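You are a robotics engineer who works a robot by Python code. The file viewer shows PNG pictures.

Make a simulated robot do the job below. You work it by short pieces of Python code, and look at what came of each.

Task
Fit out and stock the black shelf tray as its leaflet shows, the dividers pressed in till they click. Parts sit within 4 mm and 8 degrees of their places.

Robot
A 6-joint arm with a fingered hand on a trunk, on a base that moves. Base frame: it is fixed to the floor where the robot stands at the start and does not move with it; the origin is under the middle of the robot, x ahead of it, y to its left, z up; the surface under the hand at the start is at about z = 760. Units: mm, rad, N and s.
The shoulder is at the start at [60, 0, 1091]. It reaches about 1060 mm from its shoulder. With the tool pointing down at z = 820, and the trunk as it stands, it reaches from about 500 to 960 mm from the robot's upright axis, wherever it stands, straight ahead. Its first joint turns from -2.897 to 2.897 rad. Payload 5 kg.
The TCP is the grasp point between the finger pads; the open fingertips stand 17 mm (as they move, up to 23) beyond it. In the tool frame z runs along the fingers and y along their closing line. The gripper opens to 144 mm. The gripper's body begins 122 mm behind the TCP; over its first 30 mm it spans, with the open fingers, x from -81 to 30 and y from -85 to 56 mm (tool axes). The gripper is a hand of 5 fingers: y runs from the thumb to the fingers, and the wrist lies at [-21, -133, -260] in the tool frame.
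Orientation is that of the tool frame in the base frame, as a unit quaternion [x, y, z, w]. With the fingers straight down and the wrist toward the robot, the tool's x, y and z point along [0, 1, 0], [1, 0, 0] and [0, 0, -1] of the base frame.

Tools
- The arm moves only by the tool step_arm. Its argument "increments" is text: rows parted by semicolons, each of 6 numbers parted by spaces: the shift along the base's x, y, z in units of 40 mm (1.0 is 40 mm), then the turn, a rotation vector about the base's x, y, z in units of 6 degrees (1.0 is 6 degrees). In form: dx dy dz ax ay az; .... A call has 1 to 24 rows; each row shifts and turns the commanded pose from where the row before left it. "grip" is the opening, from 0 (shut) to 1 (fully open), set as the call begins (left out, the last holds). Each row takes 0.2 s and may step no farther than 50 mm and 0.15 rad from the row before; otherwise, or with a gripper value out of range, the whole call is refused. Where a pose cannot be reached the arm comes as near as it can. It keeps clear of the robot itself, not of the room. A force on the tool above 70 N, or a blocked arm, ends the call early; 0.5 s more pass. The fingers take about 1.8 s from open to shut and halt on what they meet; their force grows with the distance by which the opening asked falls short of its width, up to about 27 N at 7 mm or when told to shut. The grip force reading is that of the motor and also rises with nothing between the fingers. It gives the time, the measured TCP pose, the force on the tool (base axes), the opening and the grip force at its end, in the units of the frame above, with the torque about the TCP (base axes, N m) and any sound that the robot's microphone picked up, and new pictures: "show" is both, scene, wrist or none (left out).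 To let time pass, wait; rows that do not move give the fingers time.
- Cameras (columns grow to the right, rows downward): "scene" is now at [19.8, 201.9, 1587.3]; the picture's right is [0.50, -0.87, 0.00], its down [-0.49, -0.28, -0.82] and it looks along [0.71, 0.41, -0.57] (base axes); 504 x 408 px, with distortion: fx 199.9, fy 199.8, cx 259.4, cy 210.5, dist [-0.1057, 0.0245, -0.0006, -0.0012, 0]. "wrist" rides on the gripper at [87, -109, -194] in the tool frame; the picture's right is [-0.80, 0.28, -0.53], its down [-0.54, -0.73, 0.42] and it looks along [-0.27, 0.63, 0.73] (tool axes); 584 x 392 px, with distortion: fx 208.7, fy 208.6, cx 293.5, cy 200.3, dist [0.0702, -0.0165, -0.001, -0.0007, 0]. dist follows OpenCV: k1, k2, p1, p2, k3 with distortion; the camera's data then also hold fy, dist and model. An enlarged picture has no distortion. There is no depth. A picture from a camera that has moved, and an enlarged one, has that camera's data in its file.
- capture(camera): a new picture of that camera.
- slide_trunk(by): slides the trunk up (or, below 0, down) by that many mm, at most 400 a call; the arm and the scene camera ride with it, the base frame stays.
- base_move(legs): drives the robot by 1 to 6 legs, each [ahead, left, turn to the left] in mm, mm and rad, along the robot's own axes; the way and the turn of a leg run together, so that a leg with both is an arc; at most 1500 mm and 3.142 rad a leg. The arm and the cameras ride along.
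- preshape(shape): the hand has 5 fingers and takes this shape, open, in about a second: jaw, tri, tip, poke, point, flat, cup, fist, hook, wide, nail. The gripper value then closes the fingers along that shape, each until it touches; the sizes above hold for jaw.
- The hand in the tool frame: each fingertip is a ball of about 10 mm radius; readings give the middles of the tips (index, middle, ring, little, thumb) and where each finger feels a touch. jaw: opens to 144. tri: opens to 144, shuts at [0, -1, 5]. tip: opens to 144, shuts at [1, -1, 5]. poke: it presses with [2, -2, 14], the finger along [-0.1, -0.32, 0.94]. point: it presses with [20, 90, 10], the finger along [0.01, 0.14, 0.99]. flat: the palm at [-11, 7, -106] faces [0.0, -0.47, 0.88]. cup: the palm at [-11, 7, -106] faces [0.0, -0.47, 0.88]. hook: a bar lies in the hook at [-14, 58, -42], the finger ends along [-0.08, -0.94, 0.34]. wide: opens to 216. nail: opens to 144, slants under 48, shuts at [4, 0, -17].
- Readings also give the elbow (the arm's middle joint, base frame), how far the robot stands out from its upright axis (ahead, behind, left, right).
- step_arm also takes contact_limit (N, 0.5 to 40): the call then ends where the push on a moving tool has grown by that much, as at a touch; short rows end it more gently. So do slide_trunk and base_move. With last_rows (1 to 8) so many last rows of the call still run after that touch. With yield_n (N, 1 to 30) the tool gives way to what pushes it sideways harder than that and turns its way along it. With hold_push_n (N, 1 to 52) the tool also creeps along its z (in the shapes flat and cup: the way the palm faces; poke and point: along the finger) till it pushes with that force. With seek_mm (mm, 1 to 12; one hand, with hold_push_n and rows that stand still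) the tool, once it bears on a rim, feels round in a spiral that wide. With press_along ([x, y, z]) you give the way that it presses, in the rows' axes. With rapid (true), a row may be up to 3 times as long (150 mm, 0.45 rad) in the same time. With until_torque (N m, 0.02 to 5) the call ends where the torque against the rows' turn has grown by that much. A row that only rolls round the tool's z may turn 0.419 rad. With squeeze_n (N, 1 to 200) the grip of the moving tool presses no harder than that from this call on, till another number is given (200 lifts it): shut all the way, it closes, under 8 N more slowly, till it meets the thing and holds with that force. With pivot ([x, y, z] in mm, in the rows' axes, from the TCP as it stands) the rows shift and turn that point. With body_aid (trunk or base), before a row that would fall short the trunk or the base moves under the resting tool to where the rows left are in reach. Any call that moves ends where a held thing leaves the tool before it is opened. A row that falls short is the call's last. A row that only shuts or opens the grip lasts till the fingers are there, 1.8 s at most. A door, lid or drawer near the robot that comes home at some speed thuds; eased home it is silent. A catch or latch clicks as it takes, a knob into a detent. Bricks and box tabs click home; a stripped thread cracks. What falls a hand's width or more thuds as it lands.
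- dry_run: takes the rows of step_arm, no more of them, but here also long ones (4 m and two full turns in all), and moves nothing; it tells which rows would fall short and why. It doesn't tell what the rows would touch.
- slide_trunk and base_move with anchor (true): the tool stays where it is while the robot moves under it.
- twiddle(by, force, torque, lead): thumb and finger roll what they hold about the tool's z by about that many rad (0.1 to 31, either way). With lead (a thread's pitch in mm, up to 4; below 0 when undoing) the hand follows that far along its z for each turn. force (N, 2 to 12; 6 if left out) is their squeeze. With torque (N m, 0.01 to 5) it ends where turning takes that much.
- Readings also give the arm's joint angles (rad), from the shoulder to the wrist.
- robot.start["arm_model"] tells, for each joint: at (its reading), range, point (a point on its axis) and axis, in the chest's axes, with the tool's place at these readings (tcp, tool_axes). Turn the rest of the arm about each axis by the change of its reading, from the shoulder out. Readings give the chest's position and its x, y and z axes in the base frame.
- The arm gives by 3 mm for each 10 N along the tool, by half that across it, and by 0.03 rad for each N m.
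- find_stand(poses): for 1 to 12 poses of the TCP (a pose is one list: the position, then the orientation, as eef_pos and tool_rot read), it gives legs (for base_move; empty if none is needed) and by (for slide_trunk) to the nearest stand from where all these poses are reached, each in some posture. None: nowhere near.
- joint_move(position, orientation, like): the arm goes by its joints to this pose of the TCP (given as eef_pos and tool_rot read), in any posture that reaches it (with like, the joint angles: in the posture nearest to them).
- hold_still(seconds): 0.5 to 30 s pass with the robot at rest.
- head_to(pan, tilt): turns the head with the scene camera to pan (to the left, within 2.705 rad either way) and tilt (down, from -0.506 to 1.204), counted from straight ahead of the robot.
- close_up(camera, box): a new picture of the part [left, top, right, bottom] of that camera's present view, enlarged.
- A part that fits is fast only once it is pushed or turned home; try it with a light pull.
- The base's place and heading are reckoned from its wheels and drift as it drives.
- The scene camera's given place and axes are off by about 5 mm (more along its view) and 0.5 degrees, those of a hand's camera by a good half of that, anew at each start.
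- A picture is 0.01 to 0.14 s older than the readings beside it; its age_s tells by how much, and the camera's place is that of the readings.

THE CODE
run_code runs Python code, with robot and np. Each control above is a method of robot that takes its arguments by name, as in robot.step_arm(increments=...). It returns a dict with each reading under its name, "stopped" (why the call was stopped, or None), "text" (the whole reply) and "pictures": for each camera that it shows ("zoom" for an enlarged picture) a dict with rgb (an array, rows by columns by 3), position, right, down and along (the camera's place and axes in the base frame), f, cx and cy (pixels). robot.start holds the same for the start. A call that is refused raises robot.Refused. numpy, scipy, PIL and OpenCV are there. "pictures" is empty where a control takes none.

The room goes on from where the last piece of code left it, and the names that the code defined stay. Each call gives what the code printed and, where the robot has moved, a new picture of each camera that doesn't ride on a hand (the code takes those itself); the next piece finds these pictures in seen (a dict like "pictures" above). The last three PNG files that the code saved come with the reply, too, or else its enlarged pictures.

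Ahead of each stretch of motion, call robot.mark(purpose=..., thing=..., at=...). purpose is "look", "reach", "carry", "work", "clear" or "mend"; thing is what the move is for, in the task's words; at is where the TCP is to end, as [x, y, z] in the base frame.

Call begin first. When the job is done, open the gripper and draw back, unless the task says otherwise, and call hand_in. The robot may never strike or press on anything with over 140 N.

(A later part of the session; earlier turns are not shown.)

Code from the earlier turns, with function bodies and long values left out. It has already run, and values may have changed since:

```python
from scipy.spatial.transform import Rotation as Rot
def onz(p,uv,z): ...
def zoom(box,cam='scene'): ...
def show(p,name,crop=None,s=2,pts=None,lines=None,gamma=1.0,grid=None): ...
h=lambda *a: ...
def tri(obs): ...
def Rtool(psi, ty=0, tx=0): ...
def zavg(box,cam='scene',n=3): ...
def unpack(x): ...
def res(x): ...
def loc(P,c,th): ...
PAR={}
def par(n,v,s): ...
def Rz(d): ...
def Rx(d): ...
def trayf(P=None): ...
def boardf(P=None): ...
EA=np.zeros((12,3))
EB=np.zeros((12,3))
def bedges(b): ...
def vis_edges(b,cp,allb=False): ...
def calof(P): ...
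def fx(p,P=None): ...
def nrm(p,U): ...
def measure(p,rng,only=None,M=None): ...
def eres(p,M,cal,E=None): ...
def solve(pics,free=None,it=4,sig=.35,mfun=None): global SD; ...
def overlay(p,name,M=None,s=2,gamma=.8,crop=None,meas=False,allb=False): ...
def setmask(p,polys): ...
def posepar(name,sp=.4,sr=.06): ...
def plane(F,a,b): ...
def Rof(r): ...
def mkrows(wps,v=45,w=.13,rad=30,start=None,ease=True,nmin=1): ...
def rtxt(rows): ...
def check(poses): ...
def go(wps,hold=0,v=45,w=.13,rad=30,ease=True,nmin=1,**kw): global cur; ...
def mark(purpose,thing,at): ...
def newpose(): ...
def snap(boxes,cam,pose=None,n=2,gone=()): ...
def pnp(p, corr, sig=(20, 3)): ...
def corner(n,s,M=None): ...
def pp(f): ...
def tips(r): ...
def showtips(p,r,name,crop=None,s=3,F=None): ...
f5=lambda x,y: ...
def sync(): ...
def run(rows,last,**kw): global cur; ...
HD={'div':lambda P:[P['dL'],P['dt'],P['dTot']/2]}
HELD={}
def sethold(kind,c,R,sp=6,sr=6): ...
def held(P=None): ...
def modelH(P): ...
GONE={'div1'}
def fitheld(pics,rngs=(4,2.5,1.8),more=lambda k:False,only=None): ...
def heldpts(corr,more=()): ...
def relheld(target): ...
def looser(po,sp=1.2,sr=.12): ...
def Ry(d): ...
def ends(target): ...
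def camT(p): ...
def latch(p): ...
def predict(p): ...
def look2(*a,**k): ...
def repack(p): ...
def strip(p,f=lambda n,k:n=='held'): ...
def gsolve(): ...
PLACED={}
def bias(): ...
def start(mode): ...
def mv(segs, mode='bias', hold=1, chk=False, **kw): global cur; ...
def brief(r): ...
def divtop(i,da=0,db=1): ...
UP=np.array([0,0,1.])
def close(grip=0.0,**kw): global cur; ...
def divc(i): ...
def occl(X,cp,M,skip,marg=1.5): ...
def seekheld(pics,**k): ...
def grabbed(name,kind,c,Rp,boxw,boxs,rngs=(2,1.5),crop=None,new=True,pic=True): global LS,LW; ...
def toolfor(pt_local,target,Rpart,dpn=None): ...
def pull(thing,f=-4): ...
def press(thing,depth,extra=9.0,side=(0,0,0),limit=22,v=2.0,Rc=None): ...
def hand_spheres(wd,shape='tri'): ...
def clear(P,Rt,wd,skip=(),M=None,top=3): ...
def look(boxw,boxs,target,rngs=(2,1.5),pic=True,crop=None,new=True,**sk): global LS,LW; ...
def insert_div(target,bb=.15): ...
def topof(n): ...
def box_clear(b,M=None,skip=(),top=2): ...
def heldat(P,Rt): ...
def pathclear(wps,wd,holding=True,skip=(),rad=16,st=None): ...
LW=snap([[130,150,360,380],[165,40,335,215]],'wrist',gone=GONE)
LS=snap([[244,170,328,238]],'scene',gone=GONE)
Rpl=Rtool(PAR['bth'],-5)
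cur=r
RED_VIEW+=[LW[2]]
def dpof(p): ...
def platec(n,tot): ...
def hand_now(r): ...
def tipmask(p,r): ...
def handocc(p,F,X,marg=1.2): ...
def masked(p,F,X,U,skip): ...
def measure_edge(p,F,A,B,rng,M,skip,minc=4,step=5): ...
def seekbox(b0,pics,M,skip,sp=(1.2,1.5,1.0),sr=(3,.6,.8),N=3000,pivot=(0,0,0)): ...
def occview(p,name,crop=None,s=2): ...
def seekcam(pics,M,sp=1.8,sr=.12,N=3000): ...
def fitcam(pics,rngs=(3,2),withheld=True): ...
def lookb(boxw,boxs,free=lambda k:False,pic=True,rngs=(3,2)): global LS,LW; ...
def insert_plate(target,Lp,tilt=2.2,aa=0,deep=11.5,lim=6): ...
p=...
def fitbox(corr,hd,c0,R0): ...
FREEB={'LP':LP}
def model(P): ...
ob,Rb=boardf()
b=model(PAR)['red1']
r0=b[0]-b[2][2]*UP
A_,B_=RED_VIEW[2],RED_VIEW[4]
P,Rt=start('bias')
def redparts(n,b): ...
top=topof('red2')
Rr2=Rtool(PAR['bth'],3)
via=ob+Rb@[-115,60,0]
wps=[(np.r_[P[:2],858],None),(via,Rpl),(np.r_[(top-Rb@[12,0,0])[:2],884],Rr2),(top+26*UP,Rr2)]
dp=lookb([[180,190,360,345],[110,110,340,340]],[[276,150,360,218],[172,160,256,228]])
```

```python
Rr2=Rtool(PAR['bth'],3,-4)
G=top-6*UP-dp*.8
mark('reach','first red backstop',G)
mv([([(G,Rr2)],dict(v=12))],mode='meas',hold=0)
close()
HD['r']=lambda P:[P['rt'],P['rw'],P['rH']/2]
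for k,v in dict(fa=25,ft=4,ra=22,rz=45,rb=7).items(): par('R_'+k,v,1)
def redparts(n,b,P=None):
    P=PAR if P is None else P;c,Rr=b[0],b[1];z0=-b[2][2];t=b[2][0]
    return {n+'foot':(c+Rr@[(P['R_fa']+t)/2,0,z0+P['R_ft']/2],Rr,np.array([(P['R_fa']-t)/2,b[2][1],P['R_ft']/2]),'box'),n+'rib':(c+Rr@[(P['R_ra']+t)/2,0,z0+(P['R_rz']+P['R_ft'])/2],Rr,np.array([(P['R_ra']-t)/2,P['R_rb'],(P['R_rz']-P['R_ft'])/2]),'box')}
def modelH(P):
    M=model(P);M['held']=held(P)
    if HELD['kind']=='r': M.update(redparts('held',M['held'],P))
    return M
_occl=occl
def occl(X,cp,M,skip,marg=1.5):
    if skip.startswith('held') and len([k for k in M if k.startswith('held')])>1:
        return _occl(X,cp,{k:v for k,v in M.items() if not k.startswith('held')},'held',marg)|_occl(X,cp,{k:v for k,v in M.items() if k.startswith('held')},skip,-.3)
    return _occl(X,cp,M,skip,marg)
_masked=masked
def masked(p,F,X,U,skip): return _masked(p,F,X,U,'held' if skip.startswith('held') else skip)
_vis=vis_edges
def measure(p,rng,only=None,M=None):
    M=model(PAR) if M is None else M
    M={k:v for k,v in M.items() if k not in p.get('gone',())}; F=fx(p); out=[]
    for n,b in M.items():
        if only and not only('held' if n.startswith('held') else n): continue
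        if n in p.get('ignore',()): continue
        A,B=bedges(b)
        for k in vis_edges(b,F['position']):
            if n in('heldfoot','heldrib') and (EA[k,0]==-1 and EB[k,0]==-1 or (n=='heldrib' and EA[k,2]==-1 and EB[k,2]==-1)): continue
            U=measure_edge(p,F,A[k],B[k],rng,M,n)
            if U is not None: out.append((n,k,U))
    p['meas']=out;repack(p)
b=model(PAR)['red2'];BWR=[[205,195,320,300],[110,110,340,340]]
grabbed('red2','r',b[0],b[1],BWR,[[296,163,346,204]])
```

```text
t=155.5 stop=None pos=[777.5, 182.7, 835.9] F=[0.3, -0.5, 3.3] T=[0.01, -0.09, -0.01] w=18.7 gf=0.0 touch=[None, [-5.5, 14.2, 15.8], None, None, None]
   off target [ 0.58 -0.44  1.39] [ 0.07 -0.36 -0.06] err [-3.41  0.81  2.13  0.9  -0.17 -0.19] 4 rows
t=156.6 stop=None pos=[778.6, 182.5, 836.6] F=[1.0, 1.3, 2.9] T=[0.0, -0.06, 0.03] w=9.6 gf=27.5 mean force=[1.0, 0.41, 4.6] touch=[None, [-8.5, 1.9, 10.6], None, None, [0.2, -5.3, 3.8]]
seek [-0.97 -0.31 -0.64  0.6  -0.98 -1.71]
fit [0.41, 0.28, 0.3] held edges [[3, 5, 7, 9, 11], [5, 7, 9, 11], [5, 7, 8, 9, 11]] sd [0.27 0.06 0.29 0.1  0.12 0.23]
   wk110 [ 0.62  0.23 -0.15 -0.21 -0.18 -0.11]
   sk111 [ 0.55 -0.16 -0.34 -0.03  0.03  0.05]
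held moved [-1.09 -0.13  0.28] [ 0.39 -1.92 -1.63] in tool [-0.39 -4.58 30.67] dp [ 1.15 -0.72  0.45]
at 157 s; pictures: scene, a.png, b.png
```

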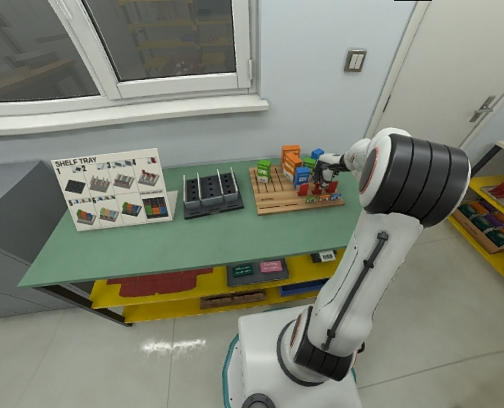

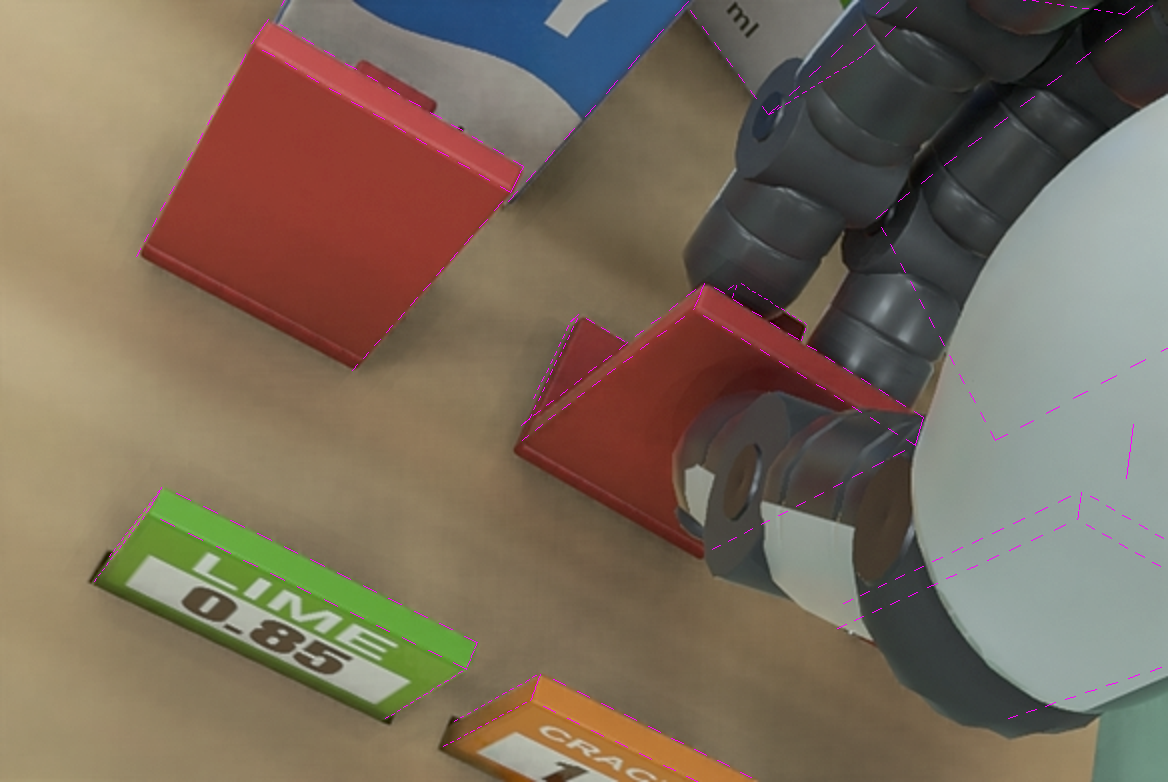

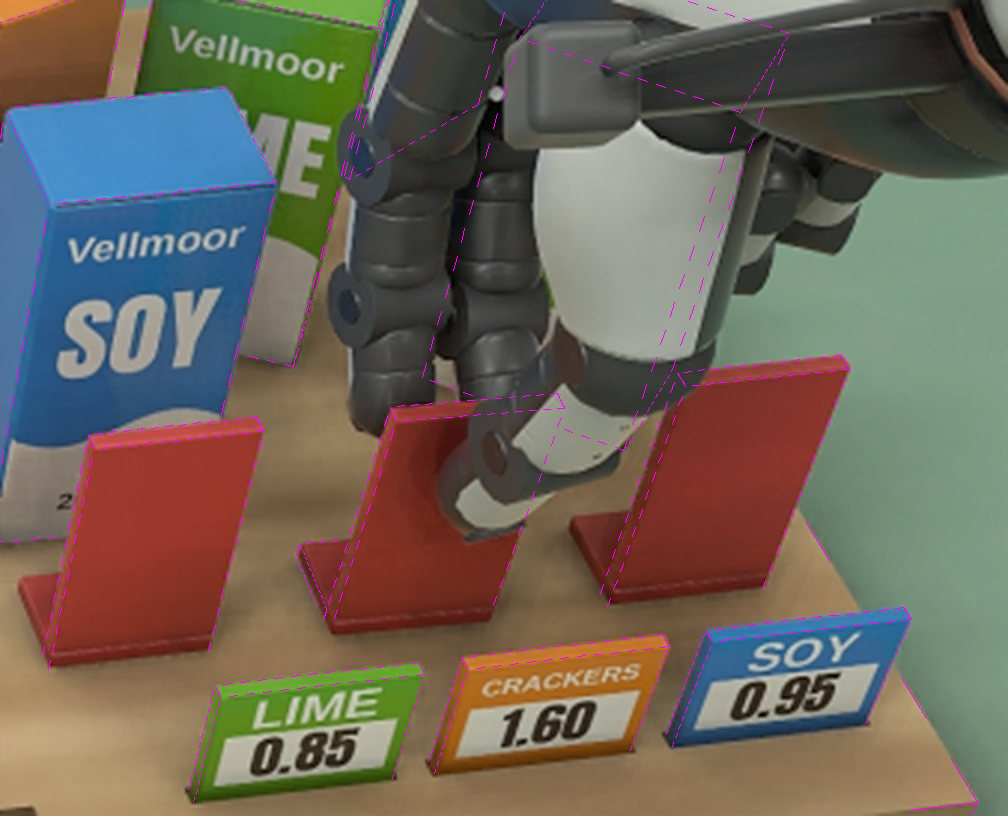

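```python
import inspect
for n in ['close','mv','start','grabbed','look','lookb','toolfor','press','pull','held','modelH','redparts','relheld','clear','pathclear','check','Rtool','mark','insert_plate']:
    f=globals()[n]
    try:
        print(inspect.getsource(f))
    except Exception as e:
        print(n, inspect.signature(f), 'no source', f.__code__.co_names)
print(cur['text'])
print(HD, HELD)
```

```text
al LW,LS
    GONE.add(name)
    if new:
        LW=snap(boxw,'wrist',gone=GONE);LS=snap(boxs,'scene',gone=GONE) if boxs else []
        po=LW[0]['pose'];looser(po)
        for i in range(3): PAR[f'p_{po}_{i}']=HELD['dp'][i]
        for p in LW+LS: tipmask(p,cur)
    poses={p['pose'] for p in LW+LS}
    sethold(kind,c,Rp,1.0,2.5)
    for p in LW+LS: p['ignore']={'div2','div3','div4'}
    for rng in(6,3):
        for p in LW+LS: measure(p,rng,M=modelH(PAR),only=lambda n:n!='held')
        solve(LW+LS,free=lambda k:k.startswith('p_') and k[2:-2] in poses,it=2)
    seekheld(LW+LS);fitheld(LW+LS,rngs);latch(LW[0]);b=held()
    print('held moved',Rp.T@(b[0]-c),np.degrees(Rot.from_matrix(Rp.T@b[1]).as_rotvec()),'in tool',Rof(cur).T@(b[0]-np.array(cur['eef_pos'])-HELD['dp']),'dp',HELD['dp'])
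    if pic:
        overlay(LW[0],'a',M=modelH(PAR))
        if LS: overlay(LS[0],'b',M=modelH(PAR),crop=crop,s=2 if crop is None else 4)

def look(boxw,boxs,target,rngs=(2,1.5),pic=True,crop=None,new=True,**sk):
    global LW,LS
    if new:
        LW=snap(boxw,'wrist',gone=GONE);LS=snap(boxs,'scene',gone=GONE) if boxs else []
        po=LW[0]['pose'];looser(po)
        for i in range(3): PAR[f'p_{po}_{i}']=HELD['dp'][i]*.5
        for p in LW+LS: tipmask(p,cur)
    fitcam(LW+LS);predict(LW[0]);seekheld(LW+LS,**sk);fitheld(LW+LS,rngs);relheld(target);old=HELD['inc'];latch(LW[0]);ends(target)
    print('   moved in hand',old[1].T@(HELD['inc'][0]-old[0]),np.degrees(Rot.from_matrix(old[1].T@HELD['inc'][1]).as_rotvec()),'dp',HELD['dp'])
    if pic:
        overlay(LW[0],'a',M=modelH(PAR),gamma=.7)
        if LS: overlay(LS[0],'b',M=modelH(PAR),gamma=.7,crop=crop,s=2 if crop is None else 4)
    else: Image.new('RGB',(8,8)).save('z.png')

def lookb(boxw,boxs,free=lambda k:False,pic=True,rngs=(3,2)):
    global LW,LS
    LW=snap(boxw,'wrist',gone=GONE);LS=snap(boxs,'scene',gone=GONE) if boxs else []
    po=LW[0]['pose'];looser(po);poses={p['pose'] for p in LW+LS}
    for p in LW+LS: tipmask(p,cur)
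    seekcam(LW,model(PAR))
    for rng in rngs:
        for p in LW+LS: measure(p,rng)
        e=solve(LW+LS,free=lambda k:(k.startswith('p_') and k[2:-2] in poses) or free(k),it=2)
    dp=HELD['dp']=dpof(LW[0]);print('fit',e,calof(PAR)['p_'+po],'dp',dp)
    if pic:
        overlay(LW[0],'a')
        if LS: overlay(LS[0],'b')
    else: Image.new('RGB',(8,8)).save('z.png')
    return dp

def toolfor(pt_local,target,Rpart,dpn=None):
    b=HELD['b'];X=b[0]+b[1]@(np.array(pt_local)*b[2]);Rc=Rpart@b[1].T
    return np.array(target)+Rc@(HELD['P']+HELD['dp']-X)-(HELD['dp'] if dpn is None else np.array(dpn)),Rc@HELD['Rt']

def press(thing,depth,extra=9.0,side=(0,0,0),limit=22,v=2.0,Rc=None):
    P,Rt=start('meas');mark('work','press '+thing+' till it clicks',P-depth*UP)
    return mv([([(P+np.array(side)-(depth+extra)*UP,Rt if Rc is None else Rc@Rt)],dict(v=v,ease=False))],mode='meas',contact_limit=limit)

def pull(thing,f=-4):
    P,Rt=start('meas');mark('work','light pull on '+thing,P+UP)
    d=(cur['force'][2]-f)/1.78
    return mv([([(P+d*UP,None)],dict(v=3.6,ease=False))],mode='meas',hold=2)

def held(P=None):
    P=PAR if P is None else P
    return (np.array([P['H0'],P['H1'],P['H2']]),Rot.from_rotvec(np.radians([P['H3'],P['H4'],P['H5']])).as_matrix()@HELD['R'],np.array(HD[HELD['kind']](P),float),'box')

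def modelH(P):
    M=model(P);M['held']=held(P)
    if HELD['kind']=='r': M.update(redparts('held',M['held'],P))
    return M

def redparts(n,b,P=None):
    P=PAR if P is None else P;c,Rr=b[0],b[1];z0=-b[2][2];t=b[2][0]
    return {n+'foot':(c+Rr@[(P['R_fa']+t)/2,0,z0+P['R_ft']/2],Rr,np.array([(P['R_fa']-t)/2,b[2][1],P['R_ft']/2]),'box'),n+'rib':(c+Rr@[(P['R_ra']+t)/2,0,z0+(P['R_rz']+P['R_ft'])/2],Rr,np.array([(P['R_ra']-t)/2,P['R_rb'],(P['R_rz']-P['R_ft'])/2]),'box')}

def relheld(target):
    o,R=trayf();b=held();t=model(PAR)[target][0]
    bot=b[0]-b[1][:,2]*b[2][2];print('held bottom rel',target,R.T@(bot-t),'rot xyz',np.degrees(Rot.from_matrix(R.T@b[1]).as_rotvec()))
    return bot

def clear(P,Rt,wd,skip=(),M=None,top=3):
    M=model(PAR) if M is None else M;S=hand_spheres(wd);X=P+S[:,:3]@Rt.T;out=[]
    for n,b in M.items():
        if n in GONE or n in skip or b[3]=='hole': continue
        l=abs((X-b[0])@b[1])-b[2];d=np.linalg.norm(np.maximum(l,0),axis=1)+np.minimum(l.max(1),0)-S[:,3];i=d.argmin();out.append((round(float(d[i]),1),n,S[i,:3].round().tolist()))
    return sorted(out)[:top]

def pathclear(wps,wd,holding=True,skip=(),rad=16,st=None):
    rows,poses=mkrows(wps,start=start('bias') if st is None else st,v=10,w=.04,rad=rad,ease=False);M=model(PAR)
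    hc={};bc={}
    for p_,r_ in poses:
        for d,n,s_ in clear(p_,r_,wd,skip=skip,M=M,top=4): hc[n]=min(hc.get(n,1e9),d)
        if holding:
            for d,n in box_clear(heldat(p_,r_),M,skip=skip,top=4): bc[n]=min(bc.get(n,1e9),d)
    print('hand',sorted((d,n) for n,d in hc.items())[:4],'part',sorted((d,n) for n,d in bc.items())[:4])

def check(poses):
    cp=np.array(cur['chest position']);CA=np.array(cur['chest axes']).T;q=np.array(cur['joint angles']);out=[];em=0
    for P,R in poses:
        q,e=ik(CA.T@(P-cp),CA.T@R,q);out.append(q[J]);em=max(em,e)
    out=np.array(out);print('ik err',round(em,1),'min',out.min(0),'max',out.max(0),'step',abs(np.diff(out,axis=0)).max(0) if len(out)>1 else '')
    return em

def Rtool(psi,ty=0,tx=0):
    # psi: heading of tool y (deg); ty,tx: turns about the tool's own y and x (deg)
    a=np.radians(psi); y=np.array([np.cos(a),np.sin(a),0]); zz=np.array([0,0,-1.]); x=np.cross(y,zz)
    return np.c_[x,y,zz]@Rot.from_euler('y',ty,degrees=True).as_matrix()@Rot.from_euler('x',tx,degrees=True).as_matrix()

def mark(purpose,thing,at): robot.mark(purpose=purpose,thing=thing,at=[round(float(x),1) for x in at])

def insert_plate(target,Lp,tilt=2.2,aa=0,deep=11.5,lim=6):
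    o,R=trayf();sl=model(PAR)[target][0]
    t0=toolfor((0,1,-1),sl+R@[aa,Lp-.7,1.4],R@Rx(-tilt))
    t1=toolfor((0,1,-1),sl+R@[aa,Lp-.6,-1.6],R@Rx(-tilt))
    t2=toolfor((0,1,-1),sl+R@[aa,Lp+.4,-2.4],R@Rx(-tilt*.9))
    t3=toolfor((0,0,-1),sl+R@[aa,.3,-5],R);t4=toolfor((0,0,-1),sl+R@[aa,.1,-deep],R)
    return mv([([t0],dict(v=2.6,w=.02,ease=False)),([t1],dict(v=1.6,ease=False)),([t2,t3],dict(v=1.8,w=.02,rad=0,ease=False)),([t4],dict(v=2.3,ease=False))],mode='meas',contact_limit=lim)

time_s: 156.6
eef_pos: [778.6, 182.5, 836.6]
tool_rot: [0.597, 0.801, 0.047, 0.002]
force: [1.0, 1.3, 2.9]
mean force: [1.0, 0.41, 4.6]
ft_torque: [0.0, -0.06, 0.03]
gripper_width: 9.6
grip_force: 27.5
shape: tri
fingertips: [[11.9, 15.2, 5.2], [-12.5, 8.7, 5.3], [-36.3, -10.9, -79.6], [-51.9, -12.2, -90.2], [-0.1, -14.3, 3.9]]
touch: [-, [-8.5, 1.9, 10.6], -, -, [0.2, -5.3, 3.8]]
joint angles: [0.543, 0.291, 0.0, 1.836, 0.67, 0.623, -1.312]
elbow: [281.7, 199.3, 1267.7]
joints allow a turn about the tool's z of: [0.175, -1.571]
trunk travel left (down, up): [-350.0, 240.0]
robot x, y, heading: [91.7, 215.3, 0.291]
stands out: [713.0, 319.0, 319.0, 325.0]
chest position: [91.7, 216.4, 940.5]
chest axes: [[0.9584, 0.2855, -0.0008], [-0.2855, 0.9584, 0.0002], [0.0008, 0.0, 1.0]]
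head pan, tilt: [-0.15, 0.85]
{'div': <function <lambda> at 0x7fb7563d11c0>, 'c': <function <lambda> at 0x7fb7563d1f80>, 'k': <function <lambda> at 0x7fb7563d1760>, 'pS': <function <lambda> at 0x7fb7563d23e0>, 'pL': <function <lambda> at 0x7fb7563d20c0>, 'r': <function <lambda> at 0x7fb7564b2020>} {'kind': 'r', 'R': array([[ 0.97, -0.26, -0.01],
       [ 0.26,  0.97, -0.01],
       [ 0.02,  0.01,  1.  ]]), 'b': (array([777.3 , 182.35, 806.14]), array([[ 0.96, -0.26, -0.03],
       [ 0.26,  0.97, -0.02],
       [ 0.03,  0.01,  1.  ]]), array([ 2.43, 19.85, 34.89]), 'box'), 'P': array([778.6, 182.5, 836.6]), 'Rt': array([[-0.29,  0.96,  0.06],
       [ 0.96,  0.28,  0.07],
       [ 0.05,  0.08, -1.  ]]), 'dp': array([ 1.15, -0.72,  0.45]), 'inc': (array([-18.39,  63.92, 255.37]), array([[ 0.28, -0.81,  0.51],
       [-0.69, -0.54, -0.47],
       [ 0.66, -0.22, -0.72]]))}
at 157 s; pictures: none, as the robot has not moved
```

```python
P,Rt=start('bias');print(P,cur['eef_pos'])
mark('mend','red backstop: grip above its rib',np.array(cur['eef_pos'])+4.5*UP)
close(0.12)
print(cur['fingertips'],cur['touch'],cur['eef_pos'])
P=np.array(cur['eef_pos']);Rr2=Rtool(PAR['bth'],3,-4)
tgt=np.array([P[0],P[1],840.3])
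mv([([(tgt,None)],dict(v=5,ease=False))],mode='meas')
print(cur['fingertips'],cur['touch'],cur['force'])
close(0.0)
print(cur['fingertips'],cur['touch'],cur['force'])
p=zoom([205,195,320,300],'wrist');show(p,'a',s=1)
p=zoom([296,163,346,204]);show(p,'b',s=1)
```

```text
[777.49 183.12 834.38] [778.6, 182.5, 836.6]
t=157.6 stop=None pos=[777.5, 182.5, 834.9] F=[-0.4, 0.3, 2.4] T=[0.02, -0.04, -0.05] w=15.2 gf=0.0 mean force=[-0.25, -0.03, 2.35] touch=[[5.8, 19.3, 15.9], [-7.1, 10.5, 12.4], None, None, None]
[[11.6, 18.7, 4.2], [-13.9, 11.5, 4.8], [-36.0, -9.3, -79.8], [-51.8, -11.3, -89.7], [0.1, -17.2, 3.9]] [[5.8, 19.3, 15.9], [-7.1, 10.5, 12.4], None, None, None] [777.5, 182.5, 834.9]
t=158.6 stop=None pos=[777.0, 183.3, 839.8] F=[-0.2, -0.3, 0.1] T=[0.0, 0.0, -0.01] w=15.1 gf=0.1
   off target [-0.5  0.8 -0.5] [-0.01 -0.01  0.16] err [-3.91  1.41  0.63  0.96 -0.09 -0.03] 3 rows
Traceback (most recent call last):
  File "code95", line 8, in <module>
    print(cur['fingertips'],cur['touch'],cur['force'])
                            ~~~^^^^^^^^^
KeyError: 'touch'
at 159 s; pictures: scene
```

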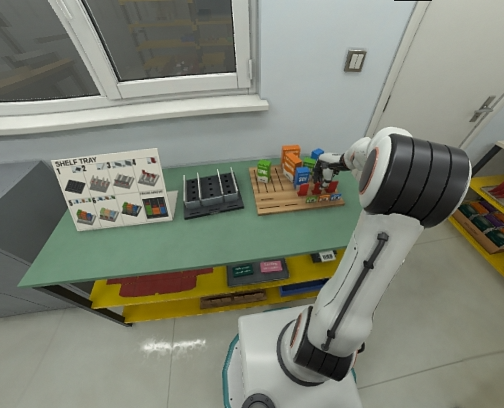

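```python
print(cur['fingertips'])
mark('reach','red backstop',cur['eef_pos'])
close(0.0)
print(cur['fingertips'],cur.get('touch'),cur['force'])
p=zoom([205,195,320,300],'wrist');show(p,'a',s=1)
p=zoom([296,163,346,204]);show(p,'b',s=1)
```

```text
[[13.8, 17.6, 5.7], [-13.2, 18.3, 5.9], [-36.4, -9.6, -78.5], [-52.1, -10.8, -87.8], [-0.7, -19.6, 4.8]]
t=159.7 stop=None pos=[776.8, 183.0, 839.8] F=[0.3, 0.5, 0.1] T=[-0.01, 0.0, -0.02] w=0.0 gf=27.1 mean force=[0.31, -0.3, 0.65] touch=[[12.1, 0.1, 5.9], [-12.8, 2.4, 5.3], None, None, [0.1, -3.1, 5.0]]
[[12.7, 8.6, 6.5], [-13.1, 9.3, 4.4], [-35.9, -10.3, -81.7], [-50.8, -10.9, -89.6], [-0.9, -11.1, 3.6]] [[12.1, 0.1, 5.9], [-12.8, 2.4, 5.3], None, None, [0.1, -3.1, 5.0]] [0.3, 0.5, 0.1]
at 160 s; pictures: scene, a.png, b.png
```

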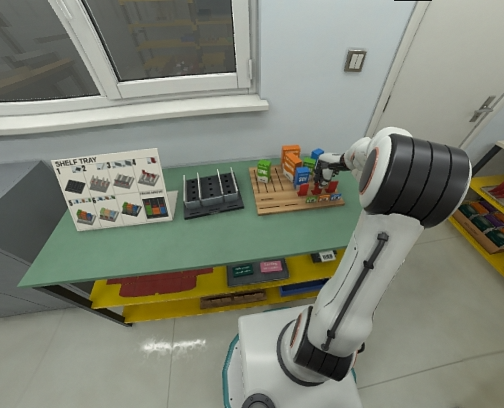

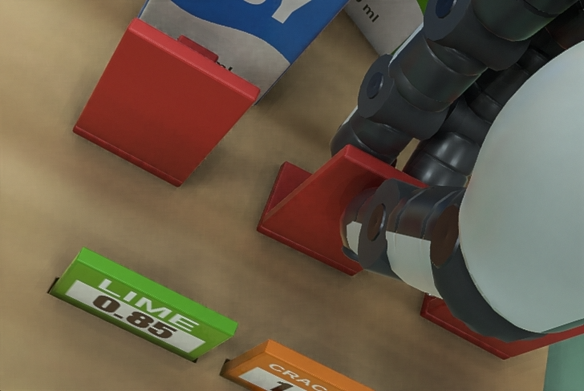

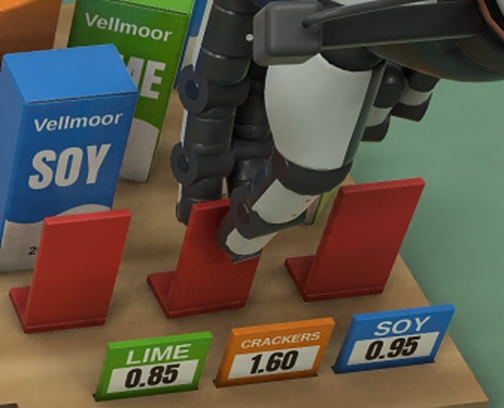

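```python
b=model(PAR)['red2'];print(b)
grabbed('red2','r',b[0],b[1],BWR,[[296,163,346,204]])
print(HELD['b'])
```

```text
(array([778.31, 182.79, 805.85]), array([[ 0.96, -0.29,  0.  ],
       [ 0.29,  0.96,  0.  ],
       [ 0.  ,  0.  ,  1.  ]]), array([ 2.43, 19.85, 34.89]), 'plate')
seek [-0.15  0.15 -0.2  -0.1   0.07  2.27]
fit [0.41, 0.27, 0.28] held edges [[3, 4, 5, 7, 8, 9, 11], [4, 5, 7, 9, 11], [2, 3, 4, 5, 7, 8, 9, 11]] sd [0.17 0.06 0.22 0.08 0.07 0.16]
   sk113 [ 0.47 -0.22 -0.41 -0.02  0.03  0.04]
   wk112 [ 0.35 -1.71 -0.24 -0.25 -0.09 -0.12]
held moved [-0.21  0.12  0.76] [-0.39 -0.75  2.43] in tool [ 0.62 -1.01 33.45] dp [ 0.57 -2.83  0.17]
(array([778.07, 182.85, 806.61]), array([[ 0.94, -0.33, -0.01],
       [ 0.33,  0.94,  0.  ],
       [ 0.01, -0.01,  1.  ]]), array([ 2.43, 19.85, 34.89]), 'box')
at 160 s; pictures: a.png, b.png
```

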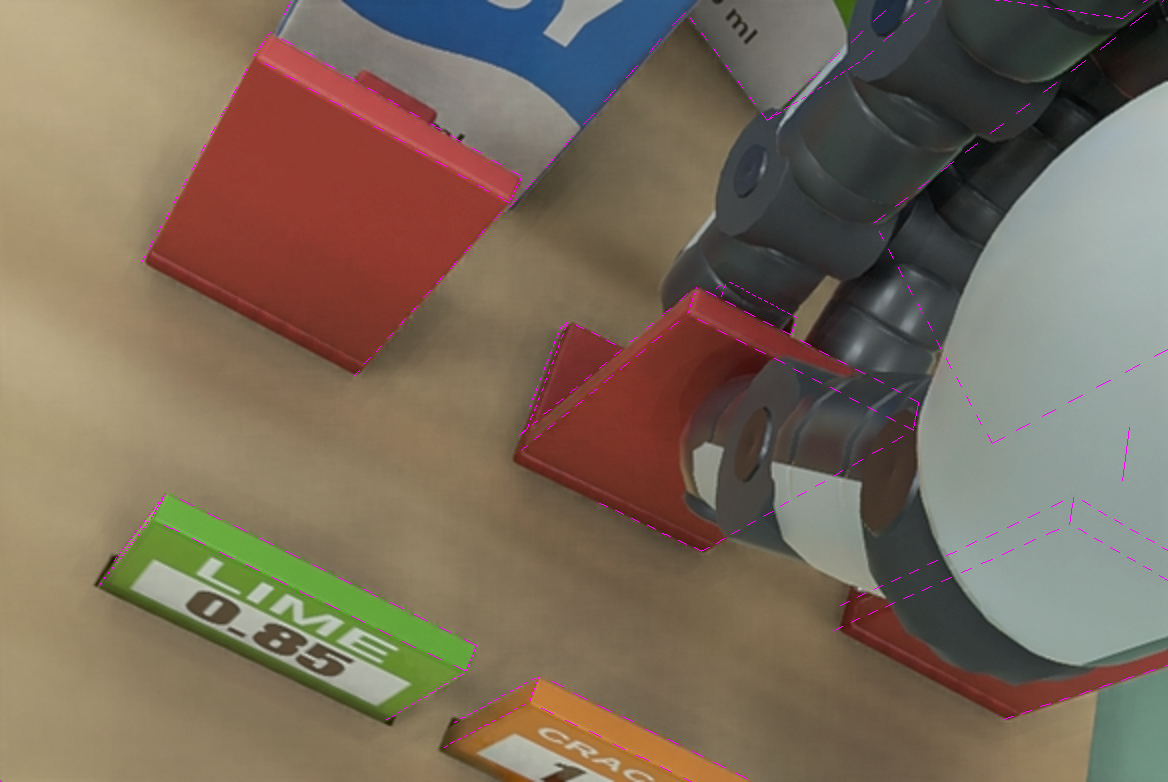

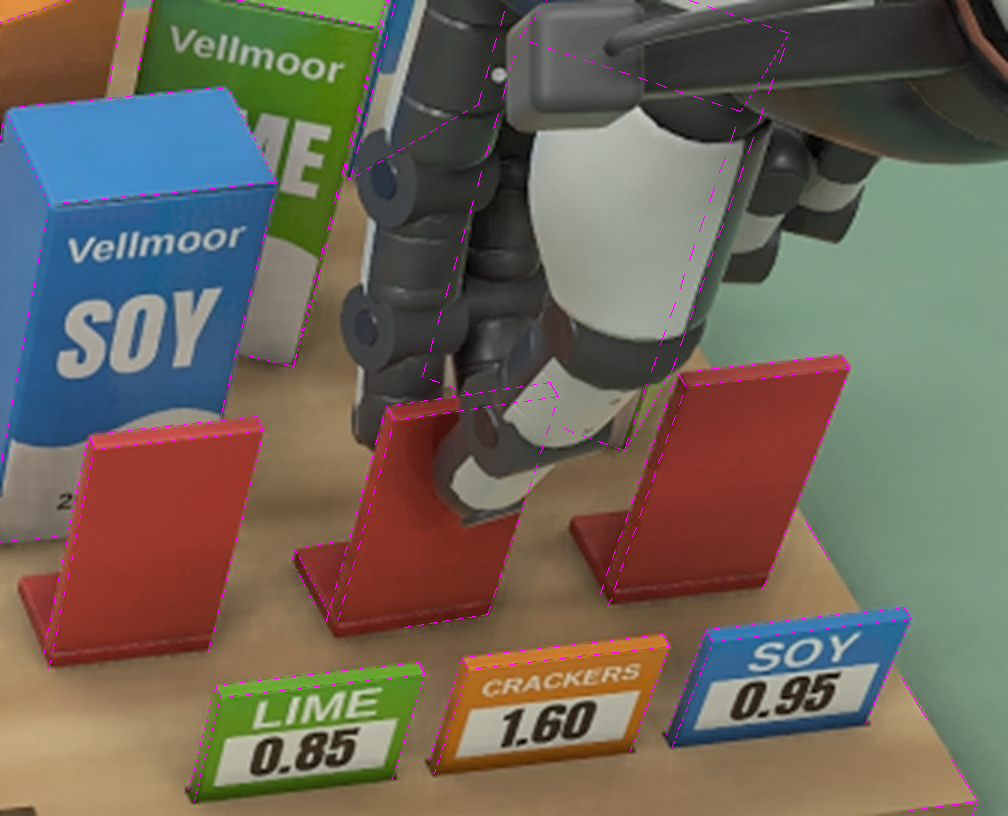

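```python
print(FREEB.keys(),GONE)
o,R=trayf();ob,Rb=boardf();M=model(PAR)
print({k:(R.T@(M[k][0]-o)).round(1) for k in M if k.startswith('hole')}, M['hole13'])
PEG=11.8
def redgoal(target,h,da=0,db=0,Rp=None):
    # tool pose that puts the peg axis over the hole, foot h above the tray top
    o,R=trayf();hc=model(PAR)[target][0].copy();hc[2]=o[2]
    b=HELD['b']
    return toolfor((PEG/b[2][0],0,-1),hc+R@[da,db,h],R if Rp is None else Rp,dpn=None)
P,Rt=start('meas')
g=redgoal('hole13',16);g=(g[0]+HELD['dp'],g[1]);print(g, Rot.from_matrix(Rtool(PAR['tth']).T@g[1]).as_rotvec(degrees=True))
w1=P+95*UP;w2=ob+Rb@[-87,40,0];w2[2]=w1[2]+5
w3=g[0]+62*UP
wps=[(P+20*UP,None),(w1,None),(w2,None),(w3,g[1]),g]
pathclear(wps,0,rad=20)
print(clear(g[0]-16*UP,g[1],12))
```

```text
dict_keys([]) {'red2', 'div3', 'plS2', 'plS', 'plL', 'LP', 'div2', 'div4', 'div1'}
{'hole11': array([-18. ,  82.4,   0. ]), 'hole12': array([22.1, 82.4,  0. ]), 'hole13': array([62.3, 82.4,  0. ]), 'hole14': array([102.5,  82.4,   0. ]), 'hole21': array([-18.,  -0.,   0.]), 'hole22': array([22.1,  0. ,  0. ]), 'hole23': array([62.3,  0. ,  0. ]), 'hole24': array([102.5,   0. ,   0. ]), 'hole31': array([-18. , -82.4,   0. ]), 'hole32': array([ 22.1, -82.4,   0. ]), 'hole33': array([ 62.3, -82.4,   0. ]), 'hole34': array([102.5, -82.4,   0. ])} (array([745.25, 776.1 , 773.15]), array([[ 0.92, -0.39,  0.  ],
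       [ 0.39,  0.92,  0.  ],
       [ 0.  ,  0.  ,  1.  ]]), array([7.31, 7.34, 0.  ]), 'hole')
(array([734.35, 768.73, 857.4 ]), array([[-0.35,  0.94,  0.04],
       [ 0.94,  0.34,  0.08],
       [ 0.06,  0.06, -1.  ]])) [-3.52  3.29  2.61]
hand [(17.5, 'soy1'), (26.0, 'D2'), (28.2, 'red1'), (29.1, 'red3')] part [(10.2, 'board'), (11.3, 'D1'), (11.3, 'D2'), (16.0, 'tray')]
[(12.7, 'D2', [-13.0, 16.0, 6.0]), (19.1, 'D1', [12.0, 16.0, 6.0]), (51.8, 'tray', [0.0, -17.0, 5.0])]
at 160 s; pictures: none, as the robot has not moved
```

```python
P,Rt=start('meas')
w1=P+102*UP;w2=ob+Rb@[-87,40,0];w2[2]=w1[2]+3
w3=g[0]+62*UP
mark('carry','red backstop to left lane hole 3',g[0]-16*UP)
r=mv([([(P+14*UP,None)],dict(v=7,ease=False))],mode='meas',hold=0)
assert not r['stopped']
r=mv([([(w1,None),(w2,None),(w3,g[1]),g],dict(v=42,rad=20))],mode='bias',chk=True)
print(cur['fingertips'],cur.get('touch'))
look(BWR,[[172,160,256,228]],'hole13')
```

```text
t=160.6 stop=None pos=[775.6, 181.6, 854.1] F=[-0.2, 0.2, 0.3] T=[-0.01, 0.01, -0.04] w=0.0 gf=26.4 touch=[[14.1, 0.9, 6.2], [-13.3, 2.6, 4.8], None, None, [0.1, -3.4, 4.7]]
   off target [-1.2 -1.4  0.3] [-0.07 -0.09 -0.01] err [-5.31 -0.29  0.93  0.81 -0.11 -0.19] 2 rows
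ik err 0.0 min [-0.49  0.05  1.19 -0.59  0.59 -1.2 ] max [0.54 0.64 1.86 0.54 0.81 0.52] step [0.09 0.08 0.12 0.1  0.09 0.15]
t=164.9 stop=None pos=[735.4, 770.9, 860.9] F=[-0.6, -0.3, 5.2] T=[0.02, -0.01, -0.01] w=0.0 gf=27.5 touch=[[12.0, 1.3, 5.7], [-13.1, 2.9, 4.2], None, None, [0.6, -3.4, 4.9]]
   off target [1.05 2.17 3.5 ] [ 0.24 -0.16  0.  ] err [-2.54  3.17  4.53  1.01 -0.12 -0.23] 20 rows
[[12.9, 7.9, 5.8], [-11.7, 10.0, 6.2], [-34.9, -5.9, -92.8], [-52.3, -6.8, -100.7], [-0.4, -11.3, 4.3]] [[12.0, 1.3, 5.7], [-13.1, 2.9, 4.2], None, None, [0.6, -3.4, 4.9]]
seek [-0.74 -1.77 -3.34 -4.11  2.52 -0.74]
fit [0.37, 0.23, 0.14] held edges [[2, 3, 4, 9, 11], [4, 5, 9, 11], [4, 7, 8, 9, 10]] sd [0.21 0.06 0.28 0.11 0.18 0.21]
   wk114 [ 1.13  1.3  -0.97 -0.13  0.05  0.15]
   sk115 [-0.08 -0.14 -0.03 -0.02  0.02  0.02]
held bottom rel hole13 [-11.62  -2.59  16.48] rot xyz [-3.87  2.76  0.07]
  end -1 [-11.56  -2.54  17.82]
  end 1 [-11.67  -2.63  15.15]
   moved in hand [-0.49 -1.72 -3.26] [-4.11  2.95 -0.18] dp [ 1.04  1.25 -1.03]
at 165 s; pictures: scene, a.png, b.png
```

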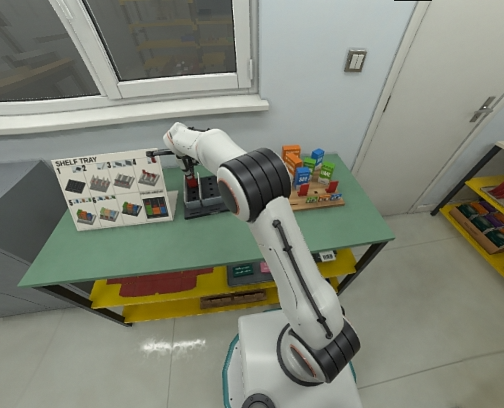

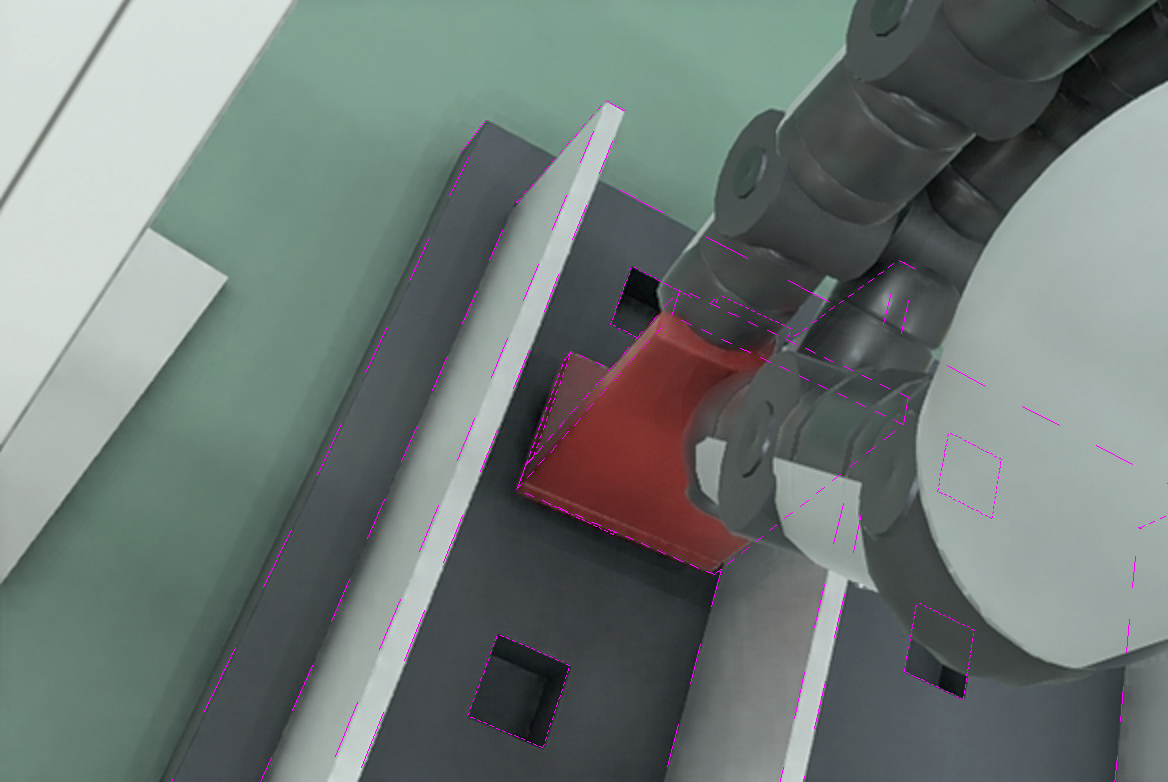

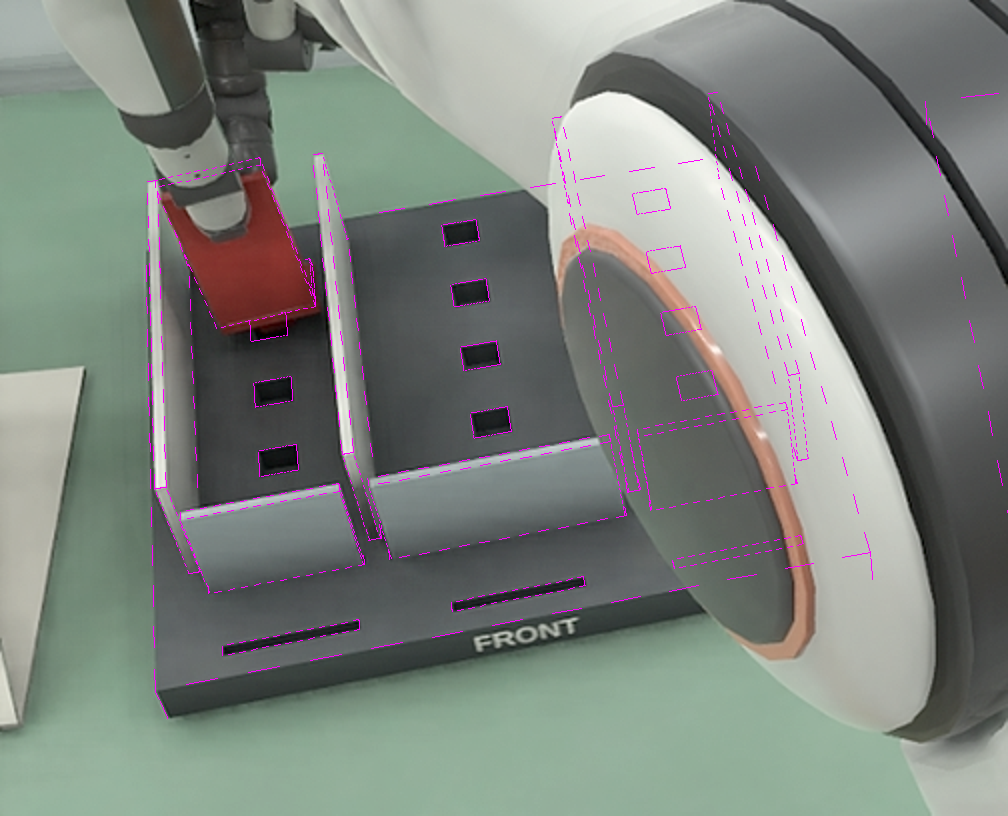

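```python
print(cur['text'])
p=zavg([240,215,310,285],'wrist',3);show(p,'a',s=2,gamma=.7)
q=zavg([182,168,216,200],'scene',3);show(q,'b',s=2,gamma=.6)
```

```text
time_s: 164.9
eef_pos: [735.4, 770.9, 860.9]
tool_rot: [0.571, 0.82, 0.044, -0.007]
force: [-0.6, -0.3, 5.2]
ft_torque: [0.02, -0.01, -0.01]
gripper_width: 0.0
grip_force: 27.5
shape: tri
fingertips: [[12.9, 7.9, 5.8], [-11.7, 10.0, 6.2], [-34.9, -5.9, -92.8], [-52.3, -6.8, -100.7], [-0.4, -11.3, 4.3]]
touch: [[12.0, 1.3, 5.7], [-13.1, 2.9, 4.2], -, -, [0.6, -3.4, 4.9]]
joint angles: [-0.485, 0.634, 0.0, 1.258, -0.581, 0.702, 0.513]
elbow: [321.2, 404.3, 1203.1]
joints allow a turn about the tool's z of: [1.047, -1.396]
trunk travel left (down, up): [-350.0, 240.0]
robot x, y, heading: [91.7, 215.3, 0.291]
stands out: [844.0, 319.0, 430.0, 319.0]
chest position: [91.0, 216.8, 941.0]
chest axes: [[0.9584, 0.2856, -0.0011], [-0.2856, 0.9584, -0.0012], [0.0007, 0.0014, 1.0]]
head pan, tilt: [-0.15, 0.85]
at 165 s; pictures: a.png, b.png
```

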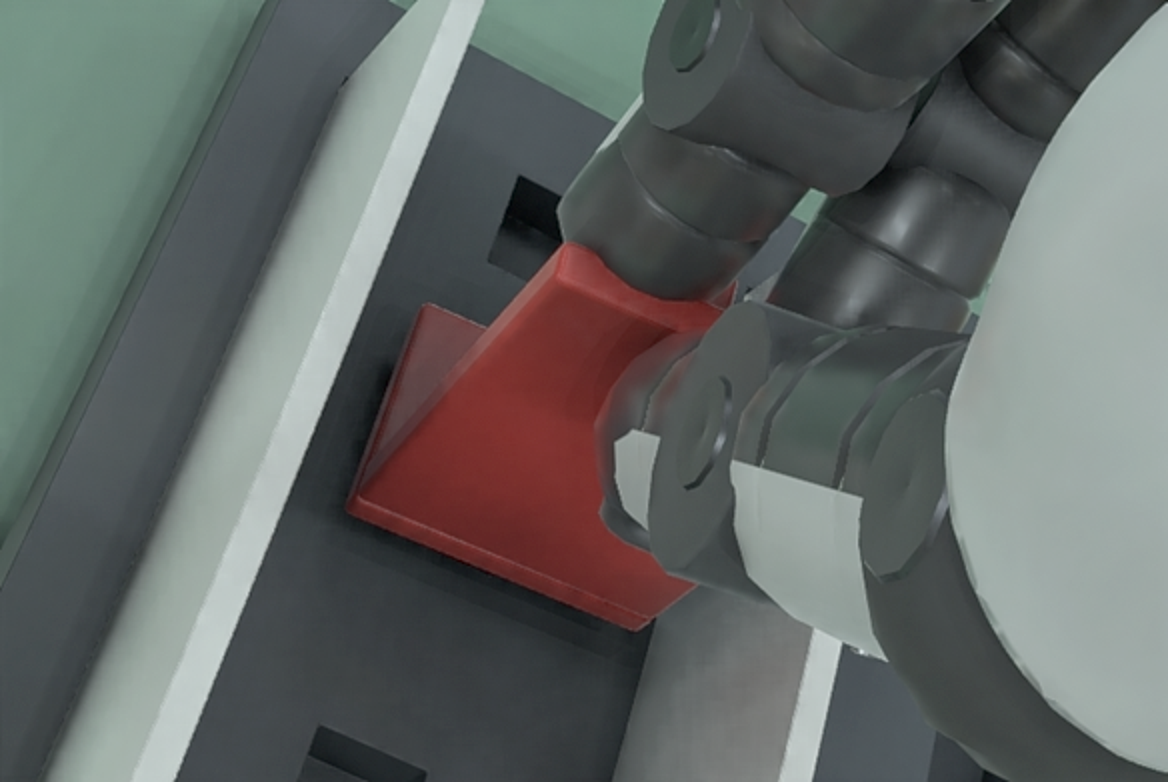

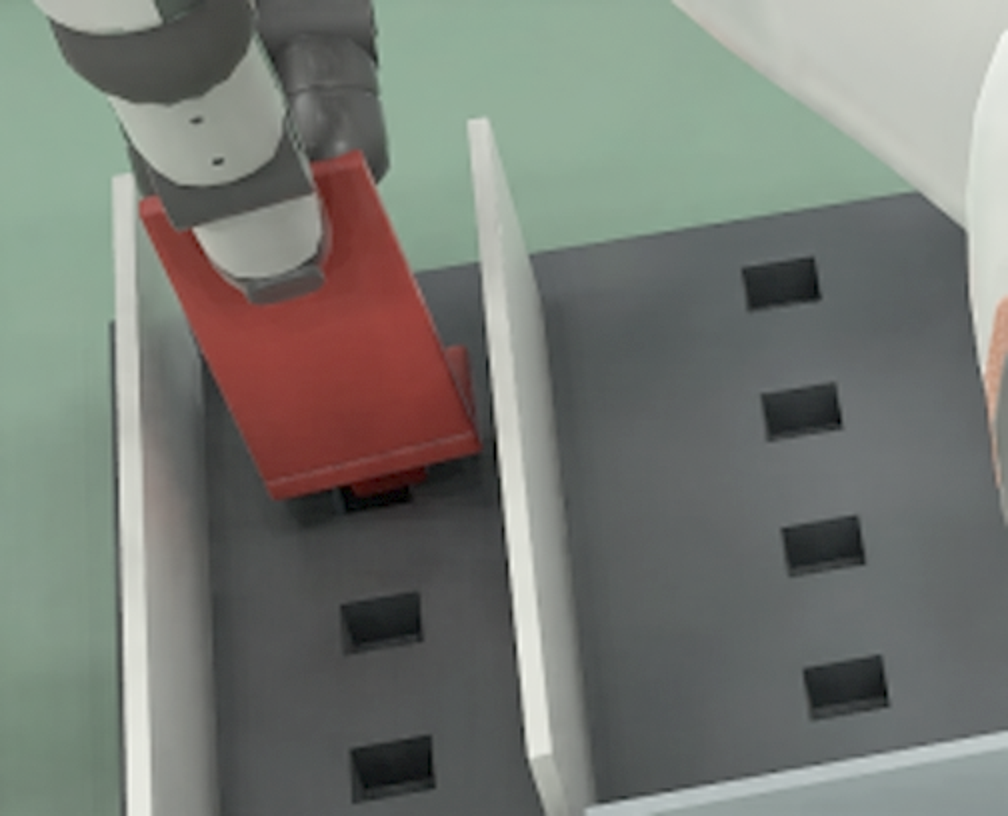

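```python
p.update(cam='w',stand=1,pose=LW[0]['pose'],gone=set(GONE));q.update(cam='s',stand=1,pose=LS[0]['pose'],gone=set(GONE))
hd=np.array(HD['r'](PAR));U=lambda x,y:np.array([(x+.5)/2-.5,(y+.5)/2-.5])
fa=25/hd[0];ft=-1+4/hd[2]
corr=[(p,(1,1,1),U(567,241)),(p,(-1,1,-1),U(346,511)),(p,(-1,-1,-1),U(641,632)),(p,(fa,1,ft),U(425,302)),
 (q,(-1,1,1),U(139,213)),(q,(1,-1,1),U(361,151)),(q,(-1,1,-1),U(274,500)),(q,(-1,-1,-1),U(482,453)),(q,(fa,-1,ft),U(467,345))]
bb=fitbox(corr,hd,HELD['b'][0],HELD['b'][1])
sethold('r',bb[0],bb[1],.6,1.0);relheld('hole13')
for x in (p,q): tipmask(x,cur)
fitheld([p,q]+LW+LS,(1.5,1.2));relheld('hole13')
overlay(p,'a',M=modelH(PAR),gamma=.7);overlay(q,'b',M=modelH(PAR),gamma=.6)
```

```text
rms 0.8400296397520071
held bottom rel hole13 [-9.36 -3.93 11.13] rot xyz [-4.61 -0.02  0.56]
fit [0.32, 0.29, 0.29, 0.3, 0.32] held edges [[2, 3, 4, 5, 8, 11], [0, 4, 5, 7, 8, 9, 10], [2, 4, 5, 8, 9, 11], [4, 5, 7, 9, 11], [4, 5, 7, 8, 9, 10]] sd [0.1  0.04 0.11 0.06 0.07 0.11]
   wk114 [ 0.73  1.53 -1.1  -0.18 -0.03  0.17]
   sk115 [-0.22 -0.28 -0.04 -0.01 -0.01  0.03]
held bottom rel hole13 [-9.42 -3.46 11.56] rot xyz [-4.44 -0.06 -0.2 ]
at 165 s; pictures: a.png, b.png
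```

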